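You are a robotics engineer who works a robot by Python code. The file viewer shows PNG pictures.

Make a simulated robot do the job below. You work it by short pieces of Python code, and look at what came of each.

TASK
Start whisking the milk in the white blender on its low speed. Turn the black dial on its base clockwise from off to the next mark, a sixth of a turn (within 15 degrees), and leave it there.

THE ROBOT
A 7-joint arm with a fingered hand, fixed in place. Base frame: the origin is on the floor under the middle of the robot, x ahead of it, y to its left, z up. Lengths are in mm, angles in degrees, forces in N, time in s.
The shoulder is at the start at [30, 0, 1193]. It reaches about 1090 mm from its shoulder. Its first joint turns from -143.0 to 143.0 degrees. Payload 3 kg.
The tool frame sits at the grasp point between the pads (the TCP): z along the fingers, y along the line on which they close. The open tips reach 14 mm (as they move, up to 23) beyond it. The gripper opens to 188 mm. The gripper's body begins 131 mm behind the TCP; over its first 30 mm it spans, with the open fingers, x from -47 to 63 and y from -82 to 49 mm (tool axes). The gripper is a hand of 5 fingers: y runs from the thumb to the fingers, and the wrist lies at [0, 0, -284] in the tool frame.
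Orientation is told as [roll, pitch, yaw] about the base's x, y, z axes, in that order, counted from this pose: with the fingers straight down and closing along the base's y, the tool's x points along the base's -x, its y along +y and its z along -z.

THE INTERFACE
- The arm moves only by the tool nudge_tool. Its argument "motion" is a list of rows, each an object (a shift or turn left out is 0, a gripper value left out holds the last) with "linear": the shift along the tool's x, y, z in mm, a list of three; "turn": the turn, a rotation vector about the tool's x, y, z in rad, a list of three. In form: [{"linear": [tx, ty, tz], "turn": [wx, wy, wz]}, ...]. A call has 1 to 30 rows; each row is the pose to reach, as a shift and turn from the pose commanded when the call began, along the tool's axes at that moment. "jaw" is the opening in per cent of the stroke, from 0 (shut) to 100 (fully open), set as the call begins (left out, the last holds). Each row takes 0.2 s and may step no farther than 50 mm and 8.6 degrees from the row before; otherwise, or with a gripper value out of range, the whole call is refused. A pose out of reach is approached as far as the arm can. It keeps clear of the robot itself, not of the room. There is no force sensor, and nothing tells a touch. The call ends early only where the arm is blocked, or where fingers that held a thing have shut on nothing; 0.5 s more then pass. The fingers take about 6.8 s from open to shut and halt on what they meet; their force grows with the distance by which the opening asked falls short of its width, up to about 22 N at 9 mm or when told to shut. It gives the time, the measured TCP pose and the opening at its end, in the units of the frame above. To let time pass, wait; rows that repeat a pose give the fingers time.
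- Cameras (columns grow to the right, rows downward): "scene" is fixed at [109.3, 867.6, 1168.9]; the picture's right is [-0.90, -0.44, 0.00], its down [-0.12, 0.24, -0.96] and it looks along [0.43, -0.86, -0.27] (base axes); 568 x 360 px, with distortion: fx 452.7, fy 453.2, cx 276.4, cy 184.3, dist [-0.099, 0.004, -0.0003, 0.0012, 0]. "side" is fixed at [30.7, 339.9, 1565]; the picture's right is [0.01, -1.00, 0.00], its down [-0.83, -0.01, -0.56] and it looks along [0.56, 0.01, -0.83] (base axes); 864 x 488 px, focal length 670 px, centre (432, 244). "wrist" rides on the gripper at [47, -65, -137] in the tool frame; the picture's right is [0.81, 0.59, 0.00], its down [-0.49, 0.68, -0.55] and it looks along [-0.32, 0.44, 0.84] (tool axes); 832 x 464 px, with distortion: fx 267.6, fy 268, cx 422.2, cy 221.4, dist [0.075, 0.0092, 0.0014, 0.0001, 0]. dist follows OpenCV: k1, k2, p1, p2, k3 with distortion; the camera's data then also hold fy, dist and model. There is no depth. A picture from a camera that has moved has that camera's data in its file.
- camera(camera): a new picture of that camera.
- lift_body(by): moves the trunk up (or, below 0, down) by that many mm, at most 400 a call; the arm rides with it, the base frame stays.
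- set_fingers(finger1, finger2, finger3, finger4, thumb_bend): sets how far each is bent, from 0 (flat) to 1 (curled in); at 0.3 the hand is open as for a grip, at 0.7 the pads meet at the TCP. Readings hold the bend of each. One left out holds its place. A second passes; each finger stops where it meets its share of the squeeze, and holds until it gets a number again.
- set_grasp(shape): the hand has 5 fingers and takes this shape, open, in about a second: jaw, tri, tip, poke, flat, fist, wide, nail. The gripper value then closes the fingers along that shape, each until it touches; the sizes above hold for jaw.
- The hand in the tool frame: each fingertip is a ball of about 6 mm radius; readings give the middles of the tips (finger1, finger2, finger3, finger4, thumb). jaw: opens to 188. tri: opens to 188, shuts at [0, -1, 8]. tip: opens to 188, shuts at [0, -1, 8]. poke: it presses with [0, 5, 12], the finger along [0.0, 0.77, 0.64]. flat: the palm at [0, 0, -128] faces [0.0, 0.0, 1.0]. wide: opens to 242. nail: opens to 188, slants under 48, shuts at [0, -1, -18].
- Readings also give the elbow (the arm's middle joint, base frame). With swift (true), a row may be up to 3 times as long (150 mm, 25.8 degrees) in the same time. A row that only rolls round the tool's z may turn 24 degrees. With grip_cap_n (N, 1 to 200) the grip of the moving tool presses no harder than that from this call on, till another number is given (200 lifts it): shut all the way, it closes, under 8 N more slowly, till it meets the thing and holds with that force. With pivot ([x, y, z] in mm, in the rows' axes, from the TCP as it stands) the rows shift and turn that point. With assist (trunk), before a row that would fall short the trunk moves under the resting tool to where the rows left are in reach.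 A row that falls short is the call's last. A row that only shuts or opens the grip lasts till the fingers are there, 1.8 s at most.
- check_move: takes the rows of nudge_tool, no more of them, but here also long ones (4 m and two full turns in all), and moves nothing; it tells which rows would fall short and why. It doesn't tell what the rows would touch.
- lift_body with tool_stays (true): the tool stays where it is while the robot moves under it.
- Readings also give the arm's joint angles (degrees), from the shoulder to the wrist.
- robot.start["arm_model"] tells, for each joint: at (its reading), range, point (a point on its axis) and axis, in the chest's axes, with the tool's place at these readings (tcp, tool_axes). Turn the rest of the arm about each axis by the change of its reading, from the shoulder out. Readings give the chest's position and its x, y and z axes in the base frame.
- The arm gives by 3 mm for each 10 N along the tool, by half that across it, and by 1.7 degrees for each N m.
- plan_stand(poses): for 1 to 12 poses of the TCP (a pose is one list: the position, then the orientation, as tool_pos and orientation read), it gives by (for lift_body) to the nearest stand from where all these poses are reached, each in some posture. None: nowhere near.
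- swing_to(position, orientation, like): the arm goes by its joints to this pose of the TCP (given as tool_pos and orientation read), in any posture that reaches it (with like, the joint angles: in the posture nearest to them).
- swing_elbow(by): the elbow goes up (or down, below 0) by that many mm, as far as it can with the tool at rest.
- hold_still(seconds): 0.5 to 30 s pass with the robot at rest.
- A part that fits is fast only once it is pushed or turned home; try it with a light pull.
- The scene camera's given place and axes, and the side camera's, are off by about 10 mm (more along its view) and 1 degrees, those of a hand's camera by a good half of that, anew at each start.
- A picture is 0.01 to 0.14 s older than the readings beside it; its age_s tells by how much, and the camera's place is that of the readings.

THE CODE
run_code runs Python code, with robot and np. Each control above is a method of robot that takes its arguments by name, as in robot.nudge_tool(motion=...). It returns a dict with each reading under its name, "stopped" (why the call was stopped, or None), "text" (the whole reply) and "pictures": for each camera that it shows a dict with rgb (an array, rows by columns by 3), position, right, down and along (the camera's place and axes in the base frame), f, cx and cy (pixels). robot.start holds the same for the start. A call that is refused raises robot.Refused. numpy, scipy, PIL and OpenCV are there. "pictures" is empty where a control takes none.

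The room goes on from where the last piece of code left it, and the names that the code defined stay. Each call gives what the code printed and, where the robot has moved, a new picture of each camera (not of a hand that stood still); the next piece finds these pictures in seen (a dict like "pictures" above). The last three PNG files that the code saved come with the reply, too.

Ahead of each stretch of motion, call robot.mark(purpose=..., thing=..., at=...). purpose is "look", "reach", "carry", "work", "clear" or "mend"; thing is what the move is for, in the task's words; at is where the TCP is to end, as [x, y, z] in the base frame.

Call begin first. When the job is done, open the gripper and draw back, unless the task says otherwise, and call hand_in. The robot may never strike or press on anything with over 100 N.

Request:
begin()

```text
The code runs in /workdir/runs/start0.
time: 0.0
tool_pos: [509.1, 157.3, 1032.0]
orientation: [0.0, 0.0, 0.0]
finger_gap: 188.2
shape: jaw
bend: [0.3, 0.3, 0.3, 0.3, 0.3]
fingertips: [[95.4, -30.4, 8.2], [58.4, 82.1, 8.1], [-58.9, 80.1, 7.7], [-95.1, -30.9, 8.0], [-0.2, -100.0, 8.1]]
joint angles: [-22.9, 16.8, 4.6, 20.0, -7.8, 16.5, -69.2]
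elbow: [379.9, 107.7, 1500.1]
trunk travel left (down, up): [-301.0, 189.0]
chest position: [1.0, -0.2, 1277.7]
chest axes: [[1.0, 0.0004, 0.0], [-0.0004, 1.0, 0.0], [0.0, 0.0, 1.0]]
at 0 s; pictures: scene, wrist, side
```

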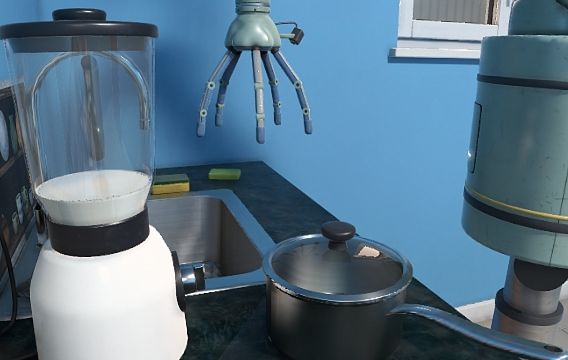

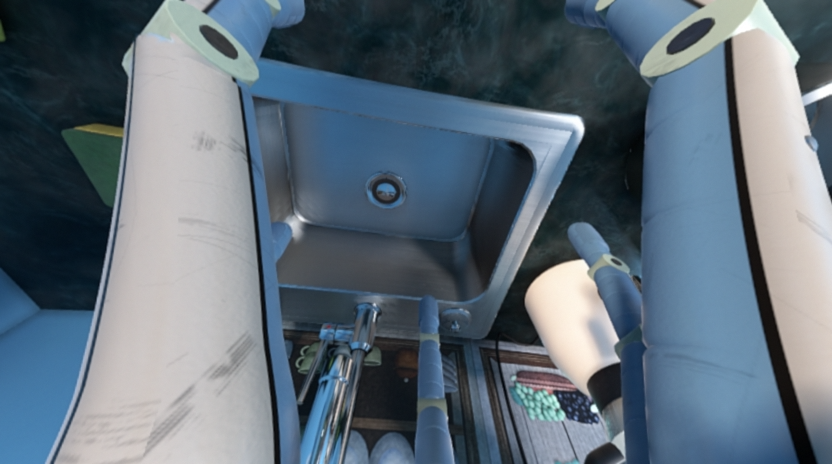

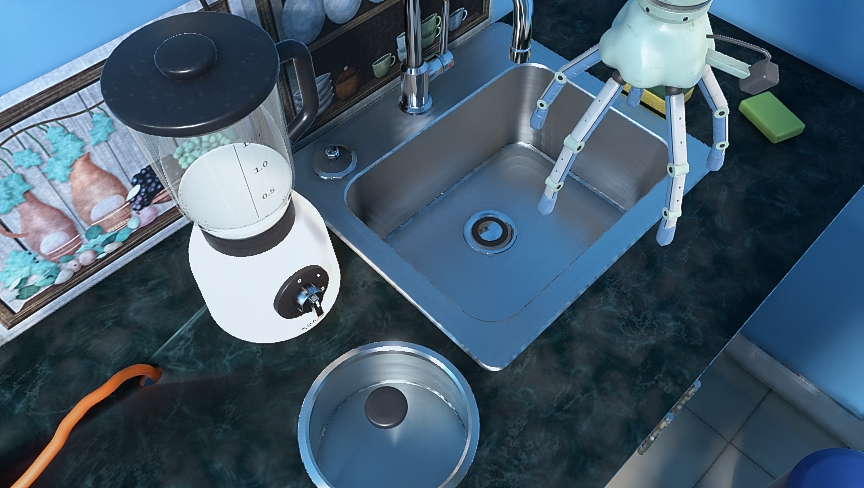

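```python
from PIL import Image
import cv2
print(robot.start.keys())
print(robot.start['arm_model'])
P=robot.start['pictures']
for k,v in P.items():
    print(k,{a:b for a,b in v.items() if a!='rgb'})
def crop(p,box,s,name):
    im=Image.fromarray(p['rgb']).crop(box); im=im.resize((im.width*s,im.height*s),Image.LANCZOS); im.save(name)
crop(P['side'],(255,245,355,345),9,'a.png')
crop(P['scene'],(140,225,240,325),9,'b.png')
```

```text
dict_keys(['stopped', 'text', 'time', 'tool_pos', 'orientation', 'finger_gap', 'shape', 'bend', 'fingertips', 'joint angles', 'elbow', 'trunk travel left (down, up)', 'chest position', 'chest axes', 'pictures', 'arm_model'])
{'at': [-22.95, 16.78, 4.64, 19.98, -7.76, 16.54, -69.2], 'range': [[-141.0, 141.0], [-24.0, 37.0], [-36.0, 36.0], [-17.0, 37.0], [-164.0, 164.0], [-39.0, 39.0], [-172.0, 172.0]], 'point': [[30.0, 0.0, -85.0], [77.0, 19.9, 108.5], [164.7, 51.7, 185.8], [378.8, 108.3, 222.0], [421.9, 124.7, 182.7], [509.2, 157.9, 37.3], [509.2, 157.9, -22.7]], 'axis': [[0.0, 0.0, -1.0], [-1.1696, 2.7626, 0.0], [1.1756, 0.4977, -1.5396], [-1.0819, 3.8288, 0.4116], [0.7122, 0.2709, -0.6476], [-1.0663, 2.8041, 0.0001], [0.0001, 0.0001, -1.0]], 'slides': [False, False, False, False, False, False, False], 'tcp': [509.2, 157.9, -246.5], 'tool_axes': [[-1.0, -0.0004, -0.0001], [-0.0004, 1.0, 0.0001], [0.0001, 0.0001, -1.0]]}
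scene {'position': array([ 109.3,  867.6, 1168.9]), 'right': array([-0.8957, -0.4446,  0.    ]), 'down': array([-0.1197,  0.2412, -0.9631]), 'along': array([ 0.4282, -0.8626, -0.2692]), 'f': 452.7, 'cx': 276.4, 'cy': 184.3, 'fy': 453.2, 'dist': array([-0.099 ,  0.004 , -0.0003,  0.0012,  0.    ]), 'model': 'radial', 'age_s': 0.044}
wrist {'position': array([ 461.7,   93.5, 1165.7]), 'right': array([-0.8094,  0.5873,  0.001 ]), 'down': array([0.4925, 0.678 , 0.5457]), 'along': array([ 0.3198,  0.4422, -0.838 ]), 'f': 267.6, 'cx': 422.2, 'cy': 221.4, 'fy': 268.0, 'dist': array([0.075 , 0.0092, 0.0014, 0.0001, 0.    ]), 'model': 'radial', 'age_s': 0.046}
side {'position': array([  30.7,  339.9, 1565. ]), 'right': array([ 0.0126, -0.9999,  0.    ]), 'down': array([-0.8261, -0.0104, -0.5634]), 'along': array([ 0.5633,  0.0071, -0.8262]), 'f': 670.4, 'cx': 432.0, 'cy': 244.0, 'age_s': 0.048}
at 0 s; pictures: a.png, b.png
```

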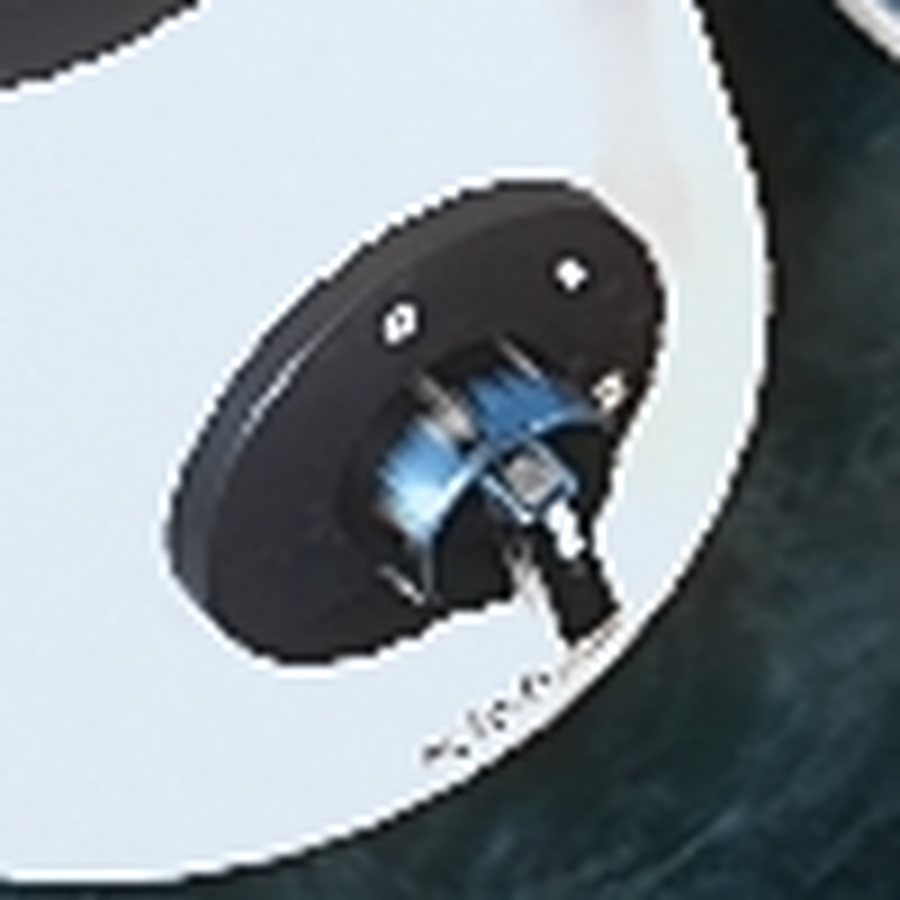

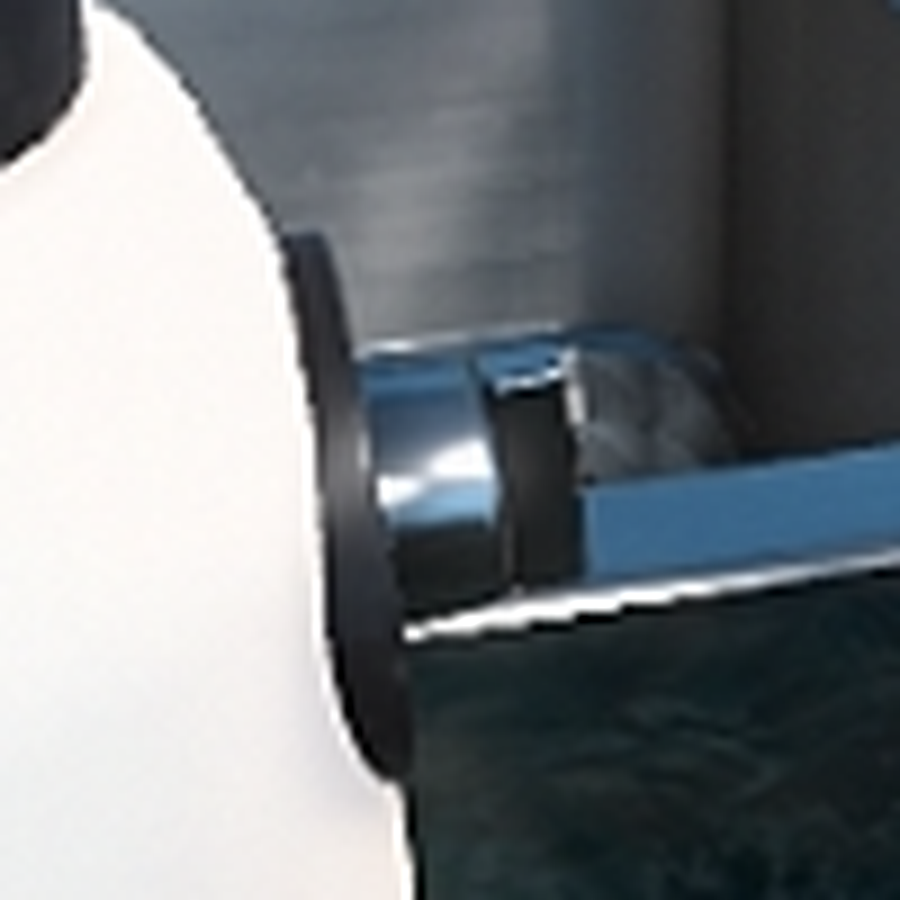

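```python
crop(P['side'],(500,0,800,260),4,'a.png')
crop(P['scene'],(170,0,340,160),7,'b.png')
crop(P['scene'],(130,150,568,360),3,'c.png')
```

```text
at 0 s; pictures: a.png, b.png, c.png
```

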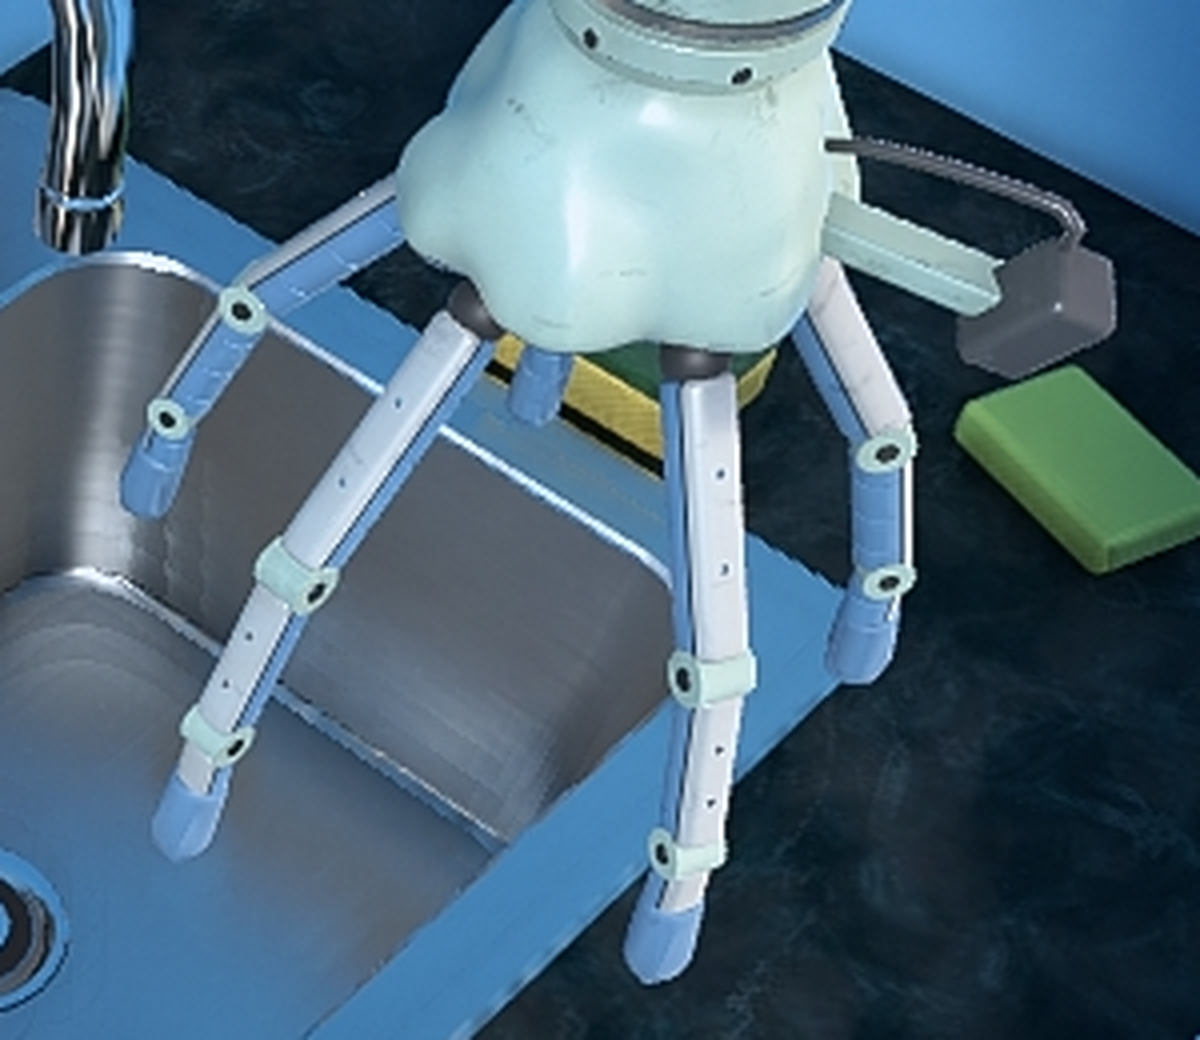

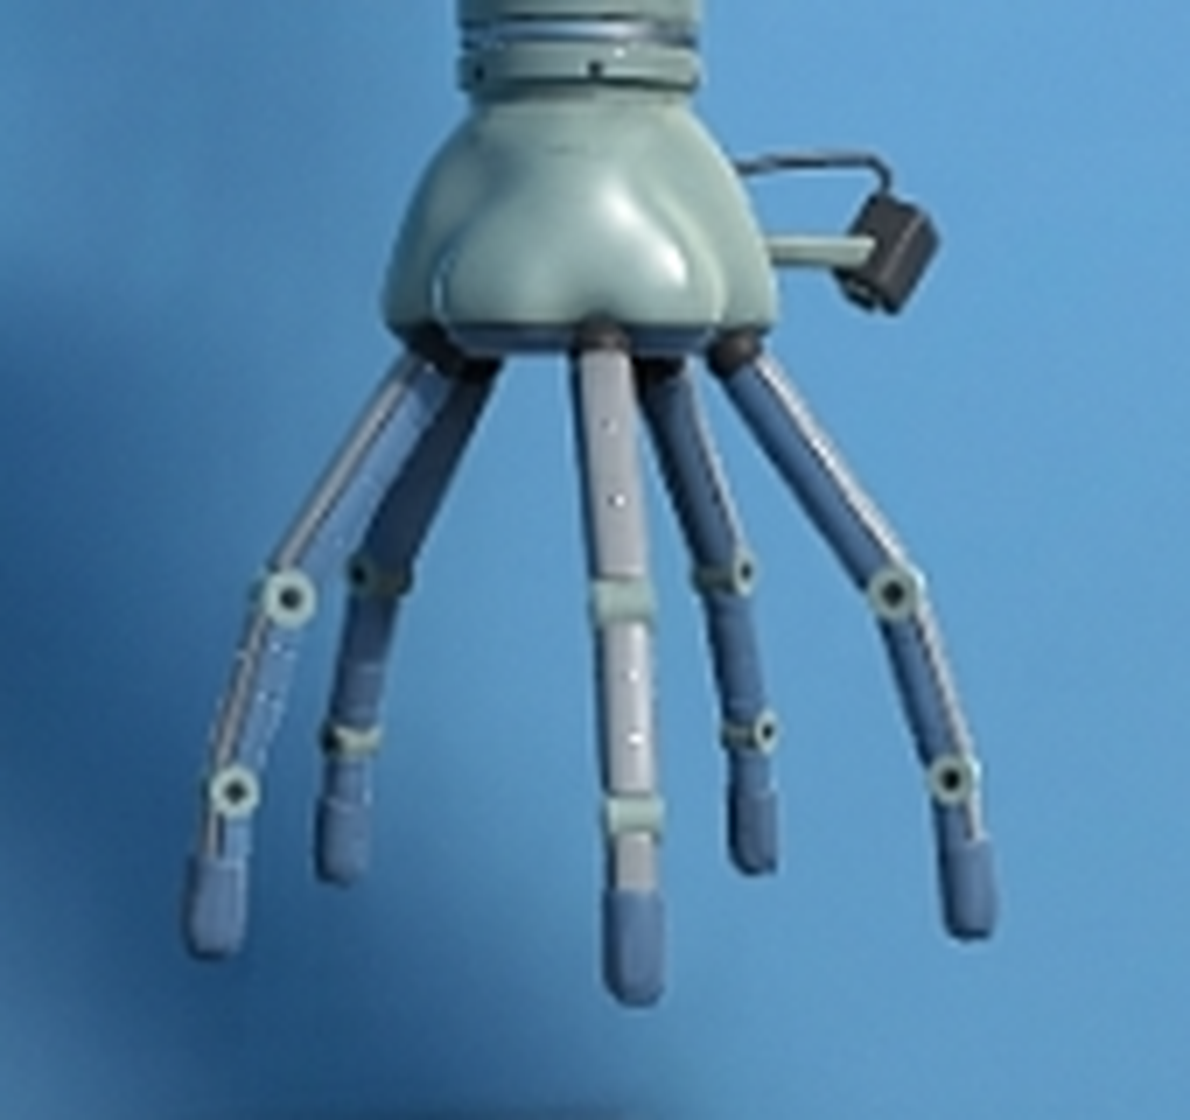

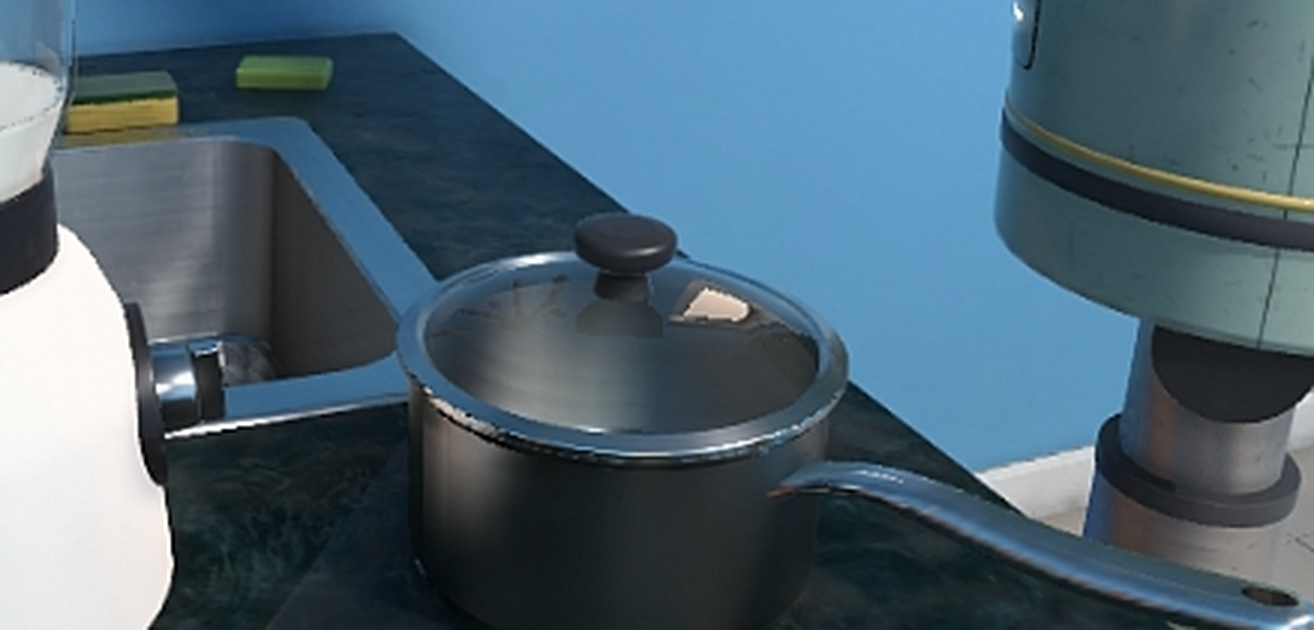

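```python
from scipy.spatial.transform import Rotation as Rot
from scipy.optimize import least_squares
np.set_printoptions(precision=2,suppress=True)
def K(c): return np.array([[c['f'],0,c['cx']],[0,c.get('fy',c['f']),c['cy']],[0,0,1.]])
def D(c): return np.array(c.get('dist',np.zeros(5)),float)
def RM(c): return np.array([c['right'],c['down'],c['along']],float)
def proj(c,X):
    X=np.atleast_2d(np.array(X,float)); Y=(X-c['position'])@RM(c).T
    return cv2.projectPoints(Y,np.zeros(3),np.zeros(3),K(c),D(c))[0][:,0]
def ray(c,uv):
    n=cv2.undistortPoints(np.array([[uv]],float),K(c),D(c))[0,0]
    d=RM(c).T@np.array([n[0],n[1],1]); return d/np.linalg.norm(d)
def tri(obs):
    A=np.zeros((3,3));b=np.zeros(3)
    for c,uv in obs:
        d=ray(c,uv);M=np.eye(3)-np.outer(d,d);A+=M;b+=M@c['position']
    X=np.linalg.solve(A,b)
    return X,[proj(c,X)[0]-uv for c,uv in obs]
def onz(c,uv,z):
    d=ray(c,uv);return c['position']+d*(z-c['position'][2])/d[2]
R0=np.diag([-1.,1,-1])
def Rtool(o): return Rot.from_euler('xyz',o,degrees=True).as_matrix()@R0
def ori(R): return Rot.from_matrix(R@R0.T).as_euler('xyz',degrees=True)
s=robot.start
tips=np.array(s['tool_pos'])+np.array(s['fingertips'])@Rtool(s['orientation']).T
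print(tips)
print((proj(P['side'],tips)-[500,0])*4)
print((proj(P['scene'],tips)-[170,0])*7)
print(proj(P['wrist'],tips))
sd,sc,wr=P['side'],P['scene'],P['wrist']
print('pot knob top',tri([(sd,(386,406)),(sc,(338.5,227.5))]))
print('bar top outer',tri([(sd,(255+550/9,245+505/9)),(sc,(140+568/9,225+360/9))]))
print('bar top inner',tri([(sd,(255+508/9,245+455/9)),(sc,(140+485/9,225+372/9))]))
print('blender knob top',tri([(sd,(185,52)),(sc,(78,11))]))
print('drain',tri([(sd,(490,231)),(wr,(386,189))]))
print('sink corner',tri([(sd,(496,369)),(wr,(582,119))]))
```

```text
[[ 413.7  126.9 1023.8]
 [ 450.7  239.4 1023.9]
 [ 568.   237.4 1024.3]
 [ 604.2  126.4 1024. ]
 [ 509.3   57.3 1023.9]]
[[611.11 938.42]
 [143.36 814.77]
 [119.35 481.1 ]
 [498.12 394.16]
 [810.94 647.38]]
[[ 966.74  994.71]
 [ 629.44 1060.16]
 [ 215.41 1015.63]
 [ 341.28  940.29]
 [ 751.74  928.81]]
[[561.2   34.49]
 [565.9  246.07]
 [420.12 312.53]
 [275.01 244.75]
 [278.89  33.68]]
pot knob top (array([260.19, 386.01, 973.88]), [array([-0.88, -6.9 ]), array([4.85, 2.28])])
bar top outer (array([393.98, 472.45, 932.6 ]), [array([-1.93, -6.65]), array([5.53, 3.31])])
bar top inner (array([402.05, 478.86, 931.52]), [array([-2.15, -7.06]), array([5.95, 3.59])])
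blender knob top (array([ 469.01,  551.9 , 1208.36]), [array([-7.87, -9.67]), array([7.2 , 7.61])])
drain (array([669.02, 251.13, 664.51]), [array([0.84, 1.42]), array([-0.32,  1.25])])
sink corner (array([355.22, 267.44, 826.86]), [array([0.78, 0.71]), array([-0.32,  1.13])])
at 0 s; pictures: none, as the robot has not moved
```

```python
def mosaic(items,name,cols=3,cell=480):
    rows=(len(items)+cols-1)//cols
    W=Image.new('RGB',(cols*cell,rows*cell))
    for i,(p,cx,cy,h,g) in enumerate(items):
        a=(255*(p['rgb']/255.)**g).astype(np.uint8)
        im=Image.fromarray(a).crop((cx-h,cy-h,cx+h,cy+h)).resize((cell,cell),Image.BICUBIC)
        W.paste(im,((i%cols)*cell,(i//cols)*cell))
    W.save(name)
mosaic([(sd,386,406,40,.7),(sd,185,55,40,.7),(sd,772,118,40,.8),(sc,338,232,30,.7),(sc,78,20,40,.7),(sc,224,174,30,.8)],'a.png')
Image.fromarray((255*(wr['rgb']/255.)**.65).astype(np.uint8)).resize((1664,928),Image.BICUBIC).save('b.png')
Image.fromarray((255*(sd['rgb']/255.)**.7).astype(np.uint8)).resize((1728,976),Image.BICUBIC).save('c.png')
```

```text
at 0 s; pictures: a.png, b.png, c.png
```

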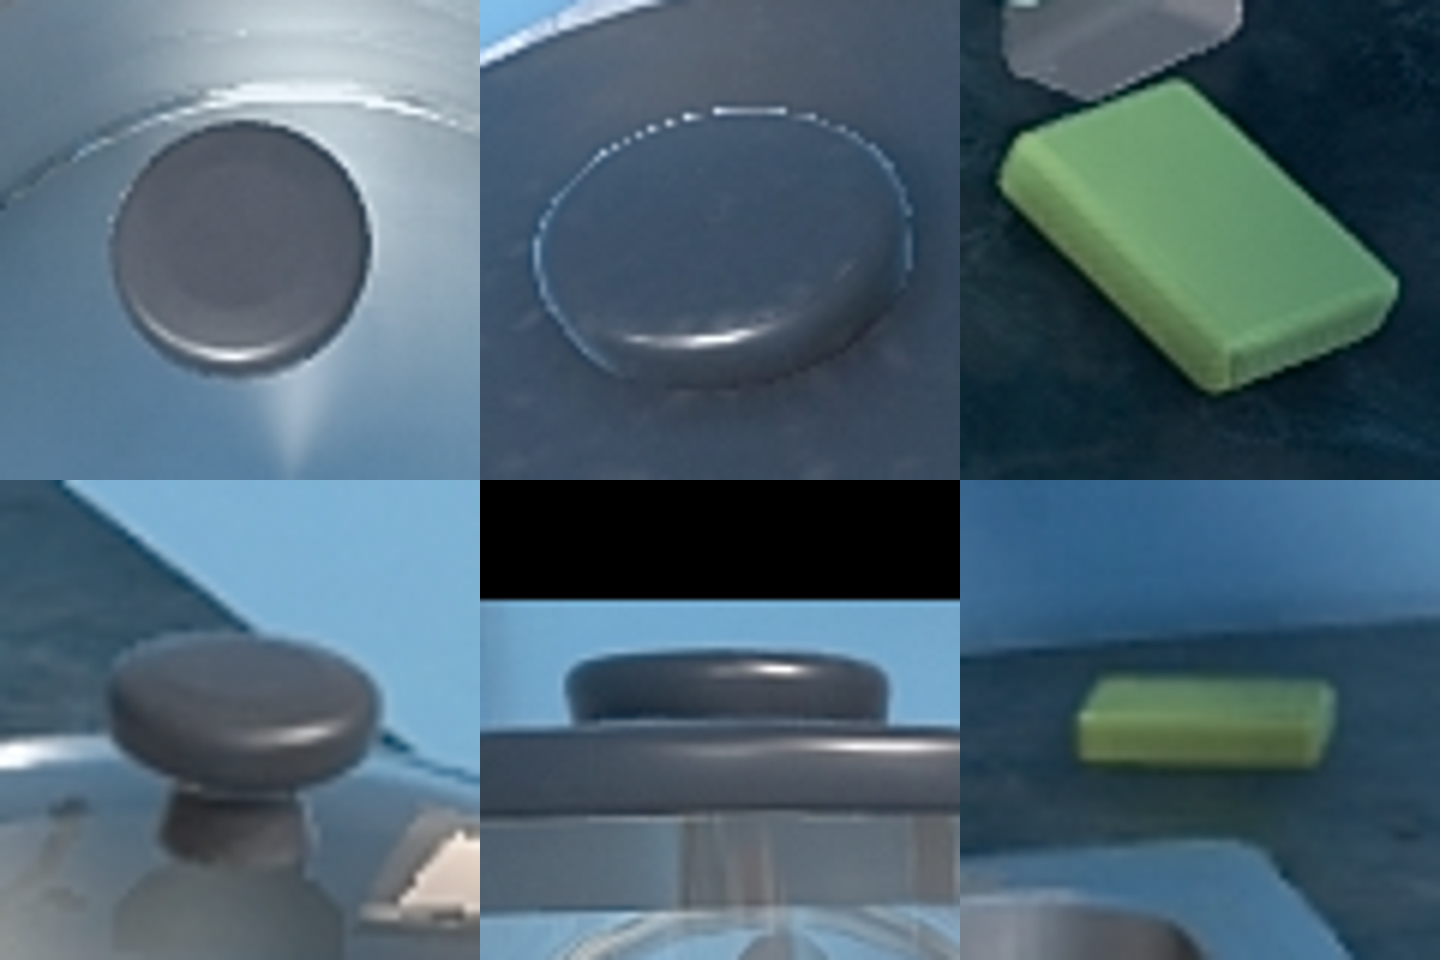

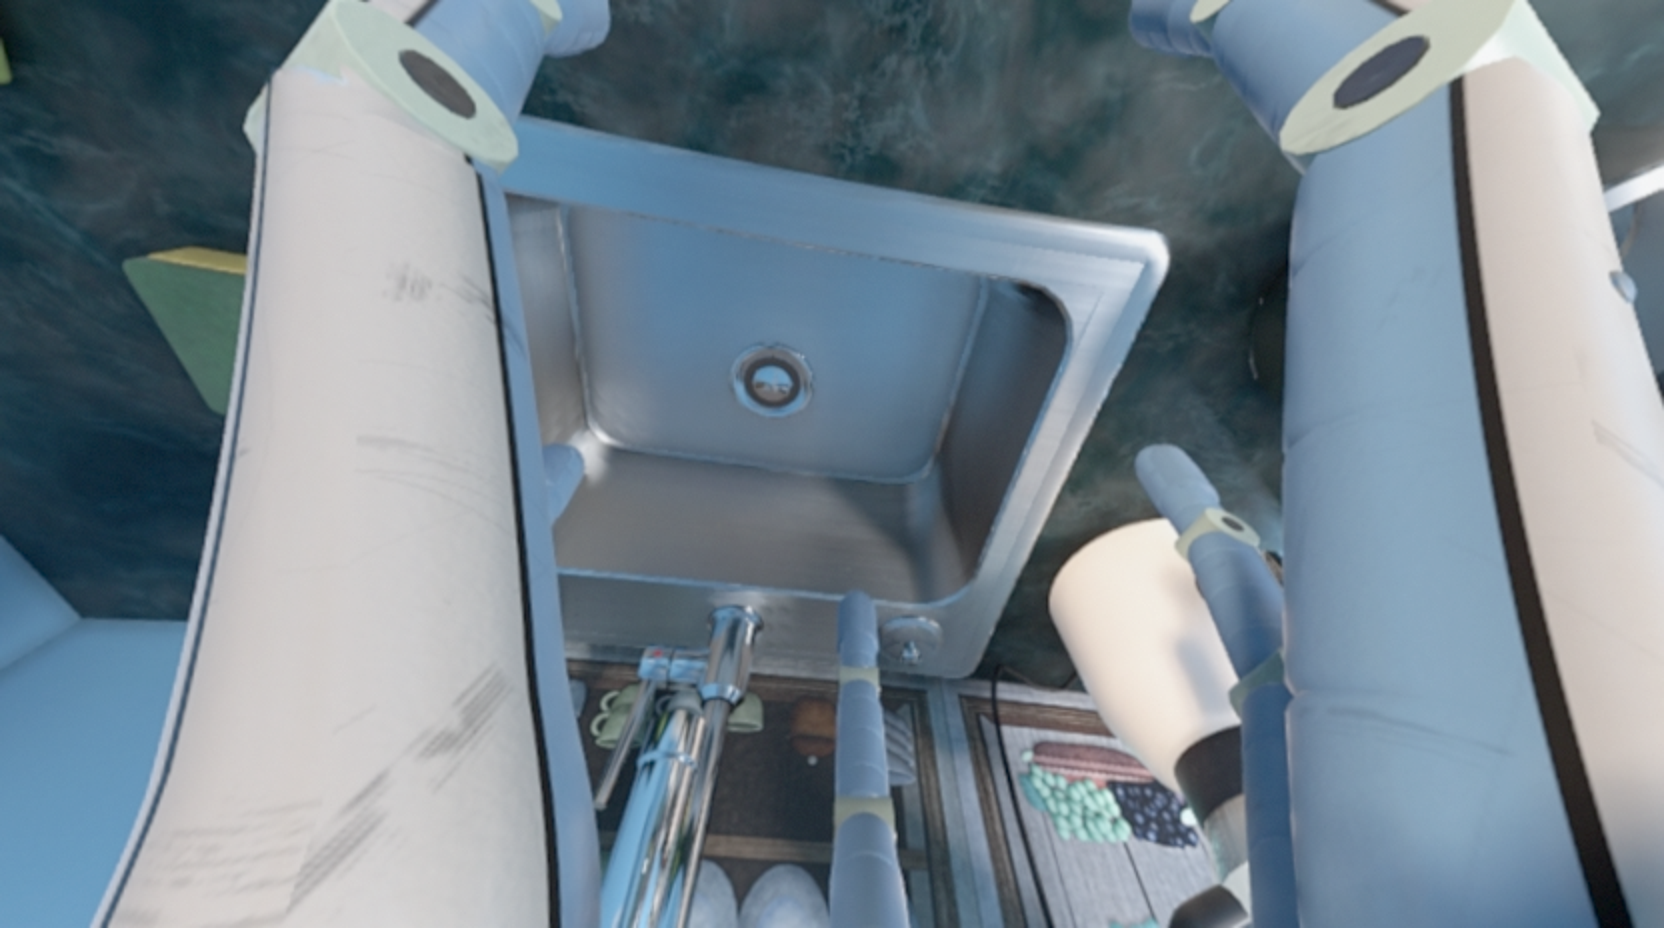

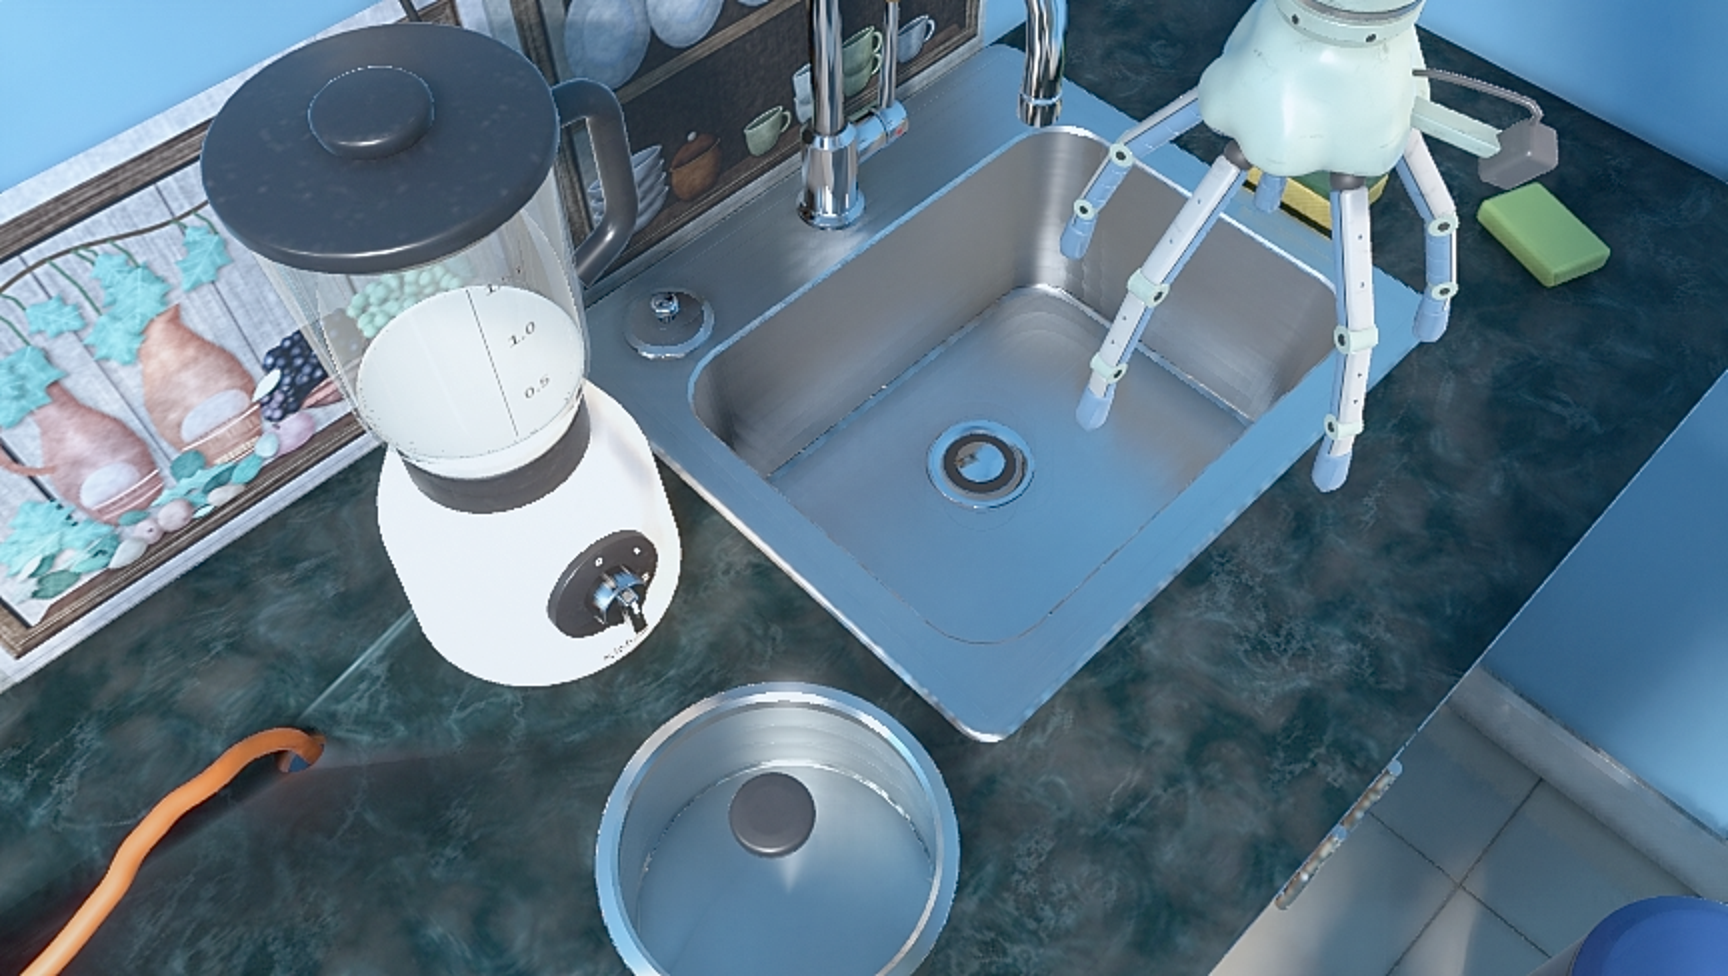

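```python
def adj(c,p):
    d=dict(c); M=Rot.from_rotvec(p[3:6]).as_matrix()@RM(c)
    U,_,Vt=np.linalg.svd(M);M=U@Vt
    d['position']=c['position']+RM(c).T@p[:3]; d['right'],d['down'],d['along']=M; return d
cams0={'sd':sd,'sc':sc,'wr':wr}
known=[]
for i,uv in enumerate([(659,958),(183,836),(146,494),(534,404),(858,660)]): known.append(('sd',sd,tips[i],np.array(uv)/4+[500,0],1))
for i,uv in enumerate([(968,914),(635,978),(216,932),(340,862),(753,851)]): known.append(('sc',sc,tips[i],np.array(uv)/7+[170,0],.7))
for i,uv in [(0,(1156,22)),(1,(1158,465)),(2,(857,607)),(3,(566,462)),(4,(586,22))]: known.append(('wr',wr,tips[i],np.array(uv)/2,1.5))
LM={'pot':[('sd',sd,(346+240/6,366+236/6),.7),('sc',sc,(308+243/8,202+(672-480)/8),.7)],
'bl':[('sd',sd,(145+240/6,15+222/6),1),('sc',sc,(38+247/6,-20+(660-480)/6),1)],
'sp1':[('sd',sd,(732+(1225-960)/6,78+345/6),1),('sc',sc,(194+(1318-960)/8,144+(718-480)/8),1)],
'sp2':[('sd',sd,(732+(1015-960)/6,78+140/6),1),('sc',sc,(194+(1085-960)/8,144+(716-480)/8),1)],
'sp3':[('sd',sd,(732+(1393-960)/6,78+280/6),1),('sc',sc,(194+(1330-960)/8,144+(683-480)/8),1)],
'baro':[('sd',sd,(255+550/9,245+505/9),.7),('sc',sc,(140+568/9,225+360/9),.7)],
'bari':[('sd',sd,(255+508/9,245+455/9),1),('sc',sc,(140+485/9,225+372/9),1)],
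'drain':[('sd',sd,(490.5,232),1),('wr',wr,(386.3,190),1)],
'corner':[('sd',sd,(495,370),1.5),('wr',wr,(581,118),1.5)],
'plug':[('sd',sd,(332,150),1),('wr',wr,(455,328),1)],
'red':[('sd',sd,(450,65.5),1),('wr',wr,(328,327),1)],
}
idx={'sd':0,'sc':1,'wr':2}
def ba(known,LM):
    names=list(LM)
    X0=np.concatenate([np.zeros(18)]+[tri([(o[1],o[2]) for o in LM[n]])[0] for n in names])
    def res(x):
        r=[]
        for k,c,X,uv,s_ in known: r+=list((proj(adj(c,x[6*idx[k]:6*idx[k]+6]),X)[0]-uv)/s_)
        for j,n in enumerate(names):
            for k,c,uv,s_ in LM[n]: r+=list((proj(adj(c,x[6*idx[k]:6*idx[k]+6]),x[18+3*j:21+3*j])[0]-uv)/s_)
        for k in range(3):
            f=.6 if k==2 else 1
            r+=list(x[6*k:6*k+3]/(np.array([7,7,12])*f))+list(x[6*k+3:6*k+6]/(np.radians(.9)*f))
        return np.array(r)
    o=least_squares(res,X0,x_scale='jac')
    return o.x[:18].reshape(3,6),{n:o.x[18+3*j:21+3*j] for j,n in enumerate(names)},o.fun
cp,L,r=ba(known,LM)
print(cp[:,:3],np.degrees(cp[:,3:]));print(L);print(r)
SD,SC=adj(sd,cp[0]),adj(sc,cp[1])
```

```text
[[-7.3  -4.4   8.51]
 [-1.73  7.31  6.94]
 [-6.7   7.93  0.93]] [[-0.09  0.07 -0.2 ]
 [ 0.89 -0.06 -0.04]
 [ 0.12 -0.11 -0.21]]
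{'pot': array([265.54, 393.95, 964.63]), 'bl': array([ 472.89,  553.45, 1200.11]), 'sp1': array([ 726.81, -145.48,  841.31]), 'sp2': array([ 797.8 , -112.31,  841.11]), 'sp3': array([ 751.15, -194.44,  839.16]), 'baro': array([398.39, 479.03, 923.25]), 'bari': array([406.42, 485.31, 922.21]), 'drain': array([682.94, 259.52, 655.01]), 'corner': array([362.44, 275.91, 821.48]), 'plug': array([686.53, 498.42, 848.61]), 'red': array([839.19, 330.19, 874.36])}
[-0.73 -0.21 -0.66 -0.75  1.44  0.08 -0.08  0.19 -0.97  0.13  0.9  -0.03
 -0.5  -0.27 -0.46  0.5   0.07  0.05  0.31 -0.01  0.9  -0.79 -1.55  0.3
 -0.13 -0.89  0.94  1.06 -0.88  0.33  0.01  0.06 -0.07 -0.04 -0.13 -0.18
  0.18  0.19  0.05  0.15 -0.24 -0.16 -0.01 -0.02  0.03  0.02  0.04  0.12
 -0.2  -0.13  0.08  0.28 -0.26 -0.16 -0.07 -0.22  0.21  0.13  0.16  0.27
 -0.11  0.39  1.42  1.19 -0.05  1.76  0.05  0.3  -0.2   0.34  0.08 -1.12
  0.7  -0.87 -1.04 -0.63  0.71 -0.11  0.08 -0.22 -0.25  1.04  0.58  0.98
 -0.06 -0.04 -1.6   1.89  0.13  0.21 -0.2  -0.4 ]
at 0 s; pictures: none, as the robot has not moved
```

```python
def frame(yaw,tilt):
    y,t=np.radians([yaw,tilt]); n=np.array([np.cos(y)*np.cos(t),np.sin(y)*np.cos(t),np.sin(t)])
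    rt=np.array([-np.sin(y),np.cos(y),0.]); up=np.cross(n,rt); return n,rt,up   # rt: right as seen from the front
def circ(C,a,b,r,N=240):
    t=np.linspace(0,2*np.pi,N); return C+r*(np.outer(np.cos(t),a)+np.outer(np.sin(t),b))
def dpoly(pts,poly):
    out=[]
    A=poly[:-1];B=poly[1:];d=B-A
    for p in pts:
        t=np.clip(((p-A)*d).sum(1)/((d*d).sum(1)+1e-12),0,1); out.append(np.linalg.norm(A+t[:,None]*d-p,axis=1).min())
    return out
zs=lambda l:np.array(l,float)/9+[255,245]
zc=lambda l:np.array(l,float)/9+[140,225]
pl_sd=zs([(243,440),(290,375),(340,322),(660,280),(665,330),(640,420),(610,480),(450,615),(400,645),(310,665),(255,652),(208,560),(540,218)])
pl_sc=zc([(325,234),(342,290),(360,380),(385,520),(402,640),(408,720),(400,778)])
cy_sd=zs([(428,560),(440,515),(470,470),(520,432),(570,417),(600,422)])
cy_sc=zc([(473,365),(490,425),(502,500),(510,585)])
def model(x):
    C=x[:3];n,rt,up=frame(x[3],x[4]);return C,n,rt,up
def res(x):
    C,n,rt,up=model(x);Rp,Rc,Lc,Lb,hb,Rm=x[5:]
    r=dpoly(pl_sd,proj(SD,circ(C,rt,up,Rp)))+dpoly(pl_sc,proj(SC,circ(C,rt,up,Rp)))
    r+=dpoly(cy_sd,proj(SD,circ(C+n*Lc,rt,up,Rc)))+dpoly(cy_sc,proj(SC,circ(C+n*Lc,rt,up,Rc)))
    r+=list(proj(SD,C+n*Lb+up*hb)[0]-zs((552,507)))+list(proj(SD,C+n*Lb-up*hb)[0]-zs((598,632)))
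    r+=list(proj(SC,C+n*Lb+up*hb)[0]-zc((566,360)))
    for a,uv in [(0,(400,322)),(60,(571,272)),(120,(610,390))]:
        a=np.radians(a);r+=list(proj(SD,C+Rm*(np.cos(a)*up+np.sin(a)*rt))[0]-zs(uv))
    return np.array(r)
o=least_squares(res,[418,497,908,224,0,36,17,14,26,16,26],x_scale='jac');print(o.x,o.fun);dm=o.x
from PIL import ImageDraw
def overlay(c,p,box,s,polys,name,g=.7):
    im=Image.fromarray((255*(p['rgb']/255.)**g).astype(np.uint8)).crop(box); im=im.resize((im.width*s,im.height*s),Image.BICUBIC)
    d=ImageDraw.Draw(im)
    for pl in polys:
        uv=(proj(c,pl)-box[:2])*s; d.line([tuple(u) for u in uv],fill=(255,0,0),width=1)
    im.save(name)
def dialpolys(x,ang=0,w=4):
    C,n,rt,up=model(x);Rp,Rc,Lc,Lb,hb,Rm=x[5:]
    a=np.radians(ang);u=np.cos(a)*up+np.sin(a)*rt;v=np.cos(a)*rt-np.sin(a)*up
    ps=[circ(C,rt,up,Rp),circ(C,rt,up,Rc),circ(C+n*Lc,rt,up,Rc)]
    for l in (Lc,Lb): ps.append(np.array([C+n*l+u*hb*i+v*w*j for i,j in [(1,1),(1,-1),(-1,-1),(-1,1),(1,1)]]))
    return ps
overlay(SD,sd,(255,245,355,345),9,dialpolys(dm),'a.png');overlay(SC,sc,(140,225,240,325),9,dialpolys(dm),'b.png')
pr_sd=np.array([(596,860),(620,775),(690,705),(780,681),(860,700),(935,770),(960,850),(935,950),(620,950)])/2
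pr_sc=np.array([(397,345),(430,290),(520,255),(760,278),(830,325),(848,365),(800,425),(640,463),(500,435),(420,385)])/3+[130,150]
ex,ey,ez=np.eye(3)
o=least_squares(lambda x:np.array(dpoly(pr_sd,proj(SD,circ(x[:3],ex,ey,x[3])))+dpoly(pr_sc,proj(SC,circ(x[:3],ex,ey,x[3])))),[265,394,925,88]);print('pot',o.x,o.fun);pot=o.x
for uv in [(605,488),(864,186),(0,347),(190,224),(710,12),(864,95)]: print(uv,onz(SD,uv,821))
print('spout',tri([(SD,(520,58)),(SC,(144,128))]),tri([(SD,(520,50)),(adj(wr,cp[2]),(333,378))]))
```

```text
[417.77 497.08 905.64 224.14   2.97  35.25  15.35  15.86  27.07  15.47
  26.82] [ 0.26  0.08  0.07  0.66  0.3   0.24  0.91  0.12  0.32  0.16  0.12  0.19
  0.49  0.19  0.06  0.08  0.2   0.1   0.36  1.05  0.85  0.11  0.41  0.39
  0.09  0.04  0.29  0.14  0.02  0.25  0.19 -0.13 -0.07  0.43 -0.22  0.31
  0.17 -0.01  0.08 -0.09 -0.21 -0.27]
pot [265.61 393.69 917.09  89.1 ] [0.07 0.53 0.93 0.38 0.91 1.41 0.17 1.72 0.9  0.29 0.17 1.09 0.67 0.48
 0.72 0.78 1.88 0.38 1.01]
(605, 488) [230.45 166.47 821.  ]
(864, 186) [ 649.75 -256.44  821.  ]
(0, 347) [389.36 876.69 821.  ]
(190, 224) [575.34 685.69 821.  ]
(710, 12) [1040.44 -126.05  821.  ]
(864, 95) [ 834.53 -321.41  821.  ]
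spout (array([ 678.62,  251.72, 1026.26]), [array([-1.14, -2.65]), array([1.53, 1.18])]) (array([ 678.94,  250.88, 1037.78]), [array([ 0.56, -2.6 ]), array([ 2.72, -3.3 ])])
at 0 s; pictures: a.png, b.png
```

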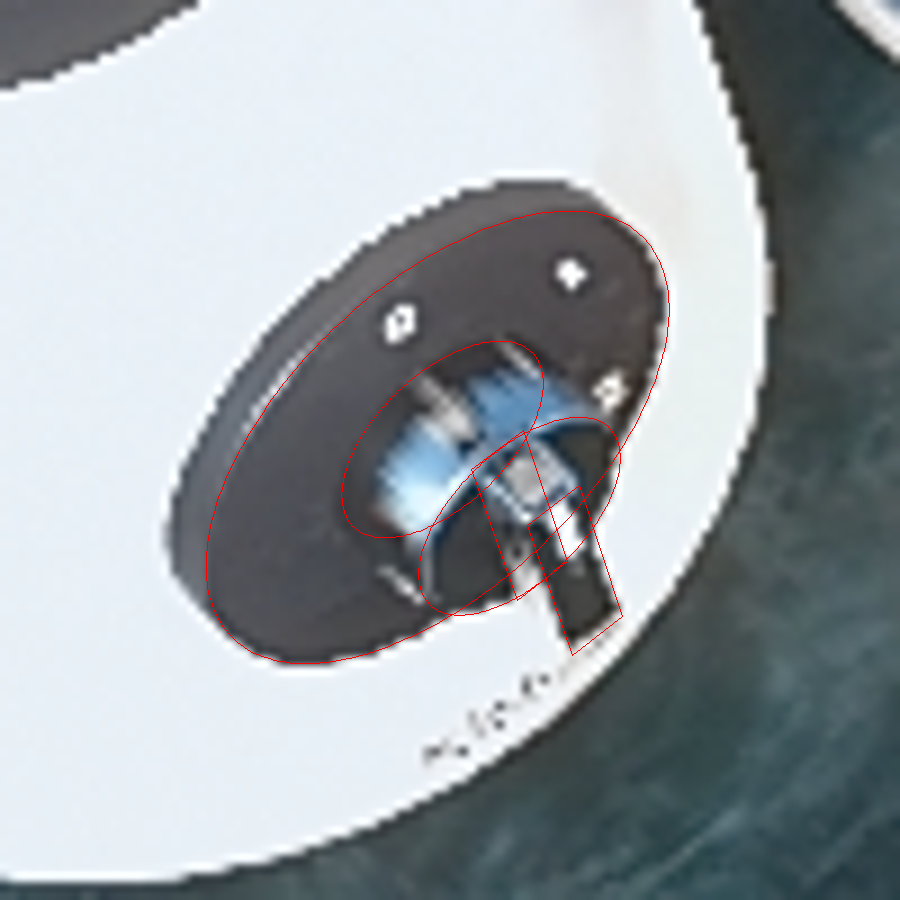

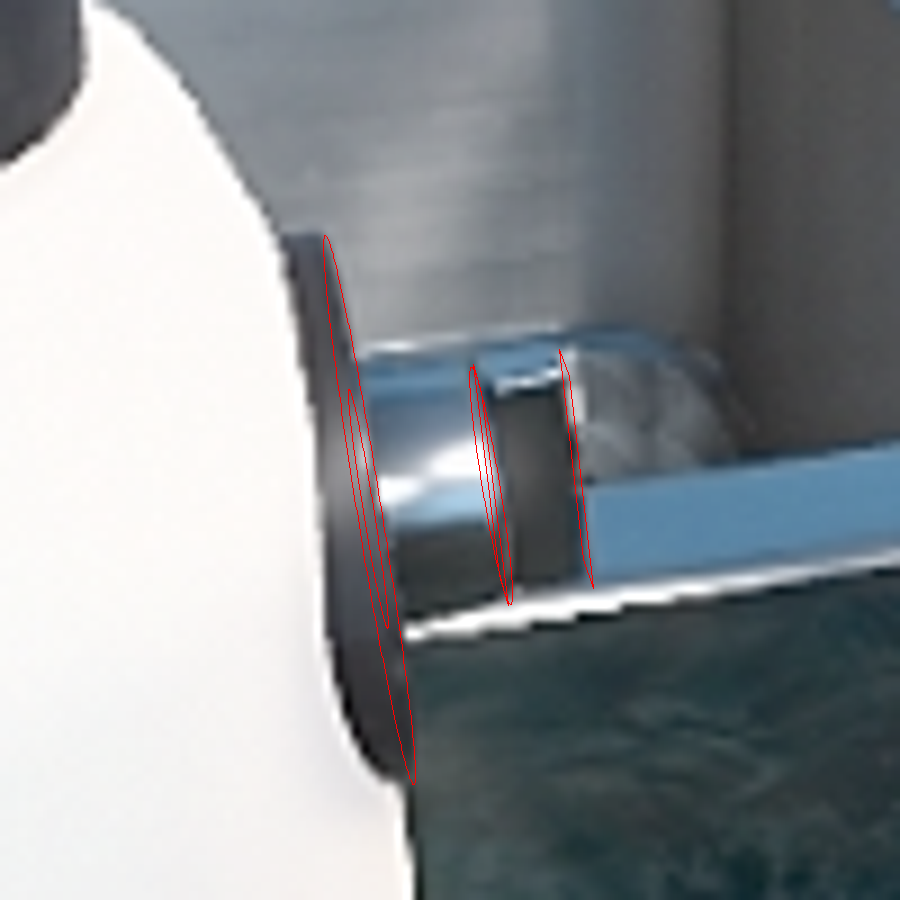

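```python
T0=np.array(s['tool_pos']);RT0=Rtool(s['orientation'])
az=np.radians([-18,54,126,198,270])
def infinger(c,uv,i,off=0):
    rad=RT0@np.array([np.cos(az[i]),np.sin(az[i]),0]);nn=np.cross(rad,ez);d=ray(c,uv)
    if nn@(c['position']-T0)<0: nn=-nn
    X=c['position']+d*((T0+off*nn-c['position'])@nn)/(d@nn); return np.array([(X-T0)@rad,-(X-T0)[2]])
for i,l in [(0,[(735,352),(892,592),(951,778),(968,914)]),(2,[(435,345),(289,598),(235,791),(216,932)])]:
    q=np.array([infinger(SC,np.array(u)/7+[170,0],i,o_) for u,o_ in zip(l,[0,8,7,0])]);print(q,np.linalg.norm(np.diff(q,axis=0),axis=1))
for u in [(775,325),(760,230),(700,110),(700,20),(940,240),(885,310),(880,195)]: print(infinger(SC,np.array(u)/7+[170,0],0))
# blender profile from the scene picture
BX=np.array([473,553.4,0])
for uv in [(186,345),(186,320),(171,250),(160,232),(148,222),(147,205),(155,170),(157,40),(159,30)]:
    d=ray(SC,uv);p=SC['position'];t=((BX-p)[:2]@d[:2])/(d[:2]@d[:2]);X=p+t*d;print(uv,np.linalg.norm((X-BX)[:2]).round(1),X[2].round())
```

```text
[[  39.41 -129.44]
 [  79.5   -72.25]
 [  94.64  -26.82]
 [  98.96    8.36]] [69.84 47.89 35.44]
[[  37.79 -131.35]
 [  79.97  -73.01]
 [  95.    -27.9 ]
 [  99.01    7.04]] [71.99 47.55 35.17]
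[  49.29 -135.85]
[  45.56 -158.32]
[  30.87 -186.54]
[  30.92 -207.4 ]
[  89.39 -155.79]
[  76.24 -139.37]
[  74.75 -166.34]
(186, 345) 78.4 824.0
(186, 320) 80.8 859.0
(171, 250) 70.3 949.0
(160, 232) 60.1 971.0
(148, 222) 48.3 984.0
(147, 205) 48.8 1003.0
(155, 170) 60.1 1041.0
(157, 40) 70.5 1172.0
(159, 30) 72.9 1181.0
at 0 s; pictures: none, as the robot has not moved
```

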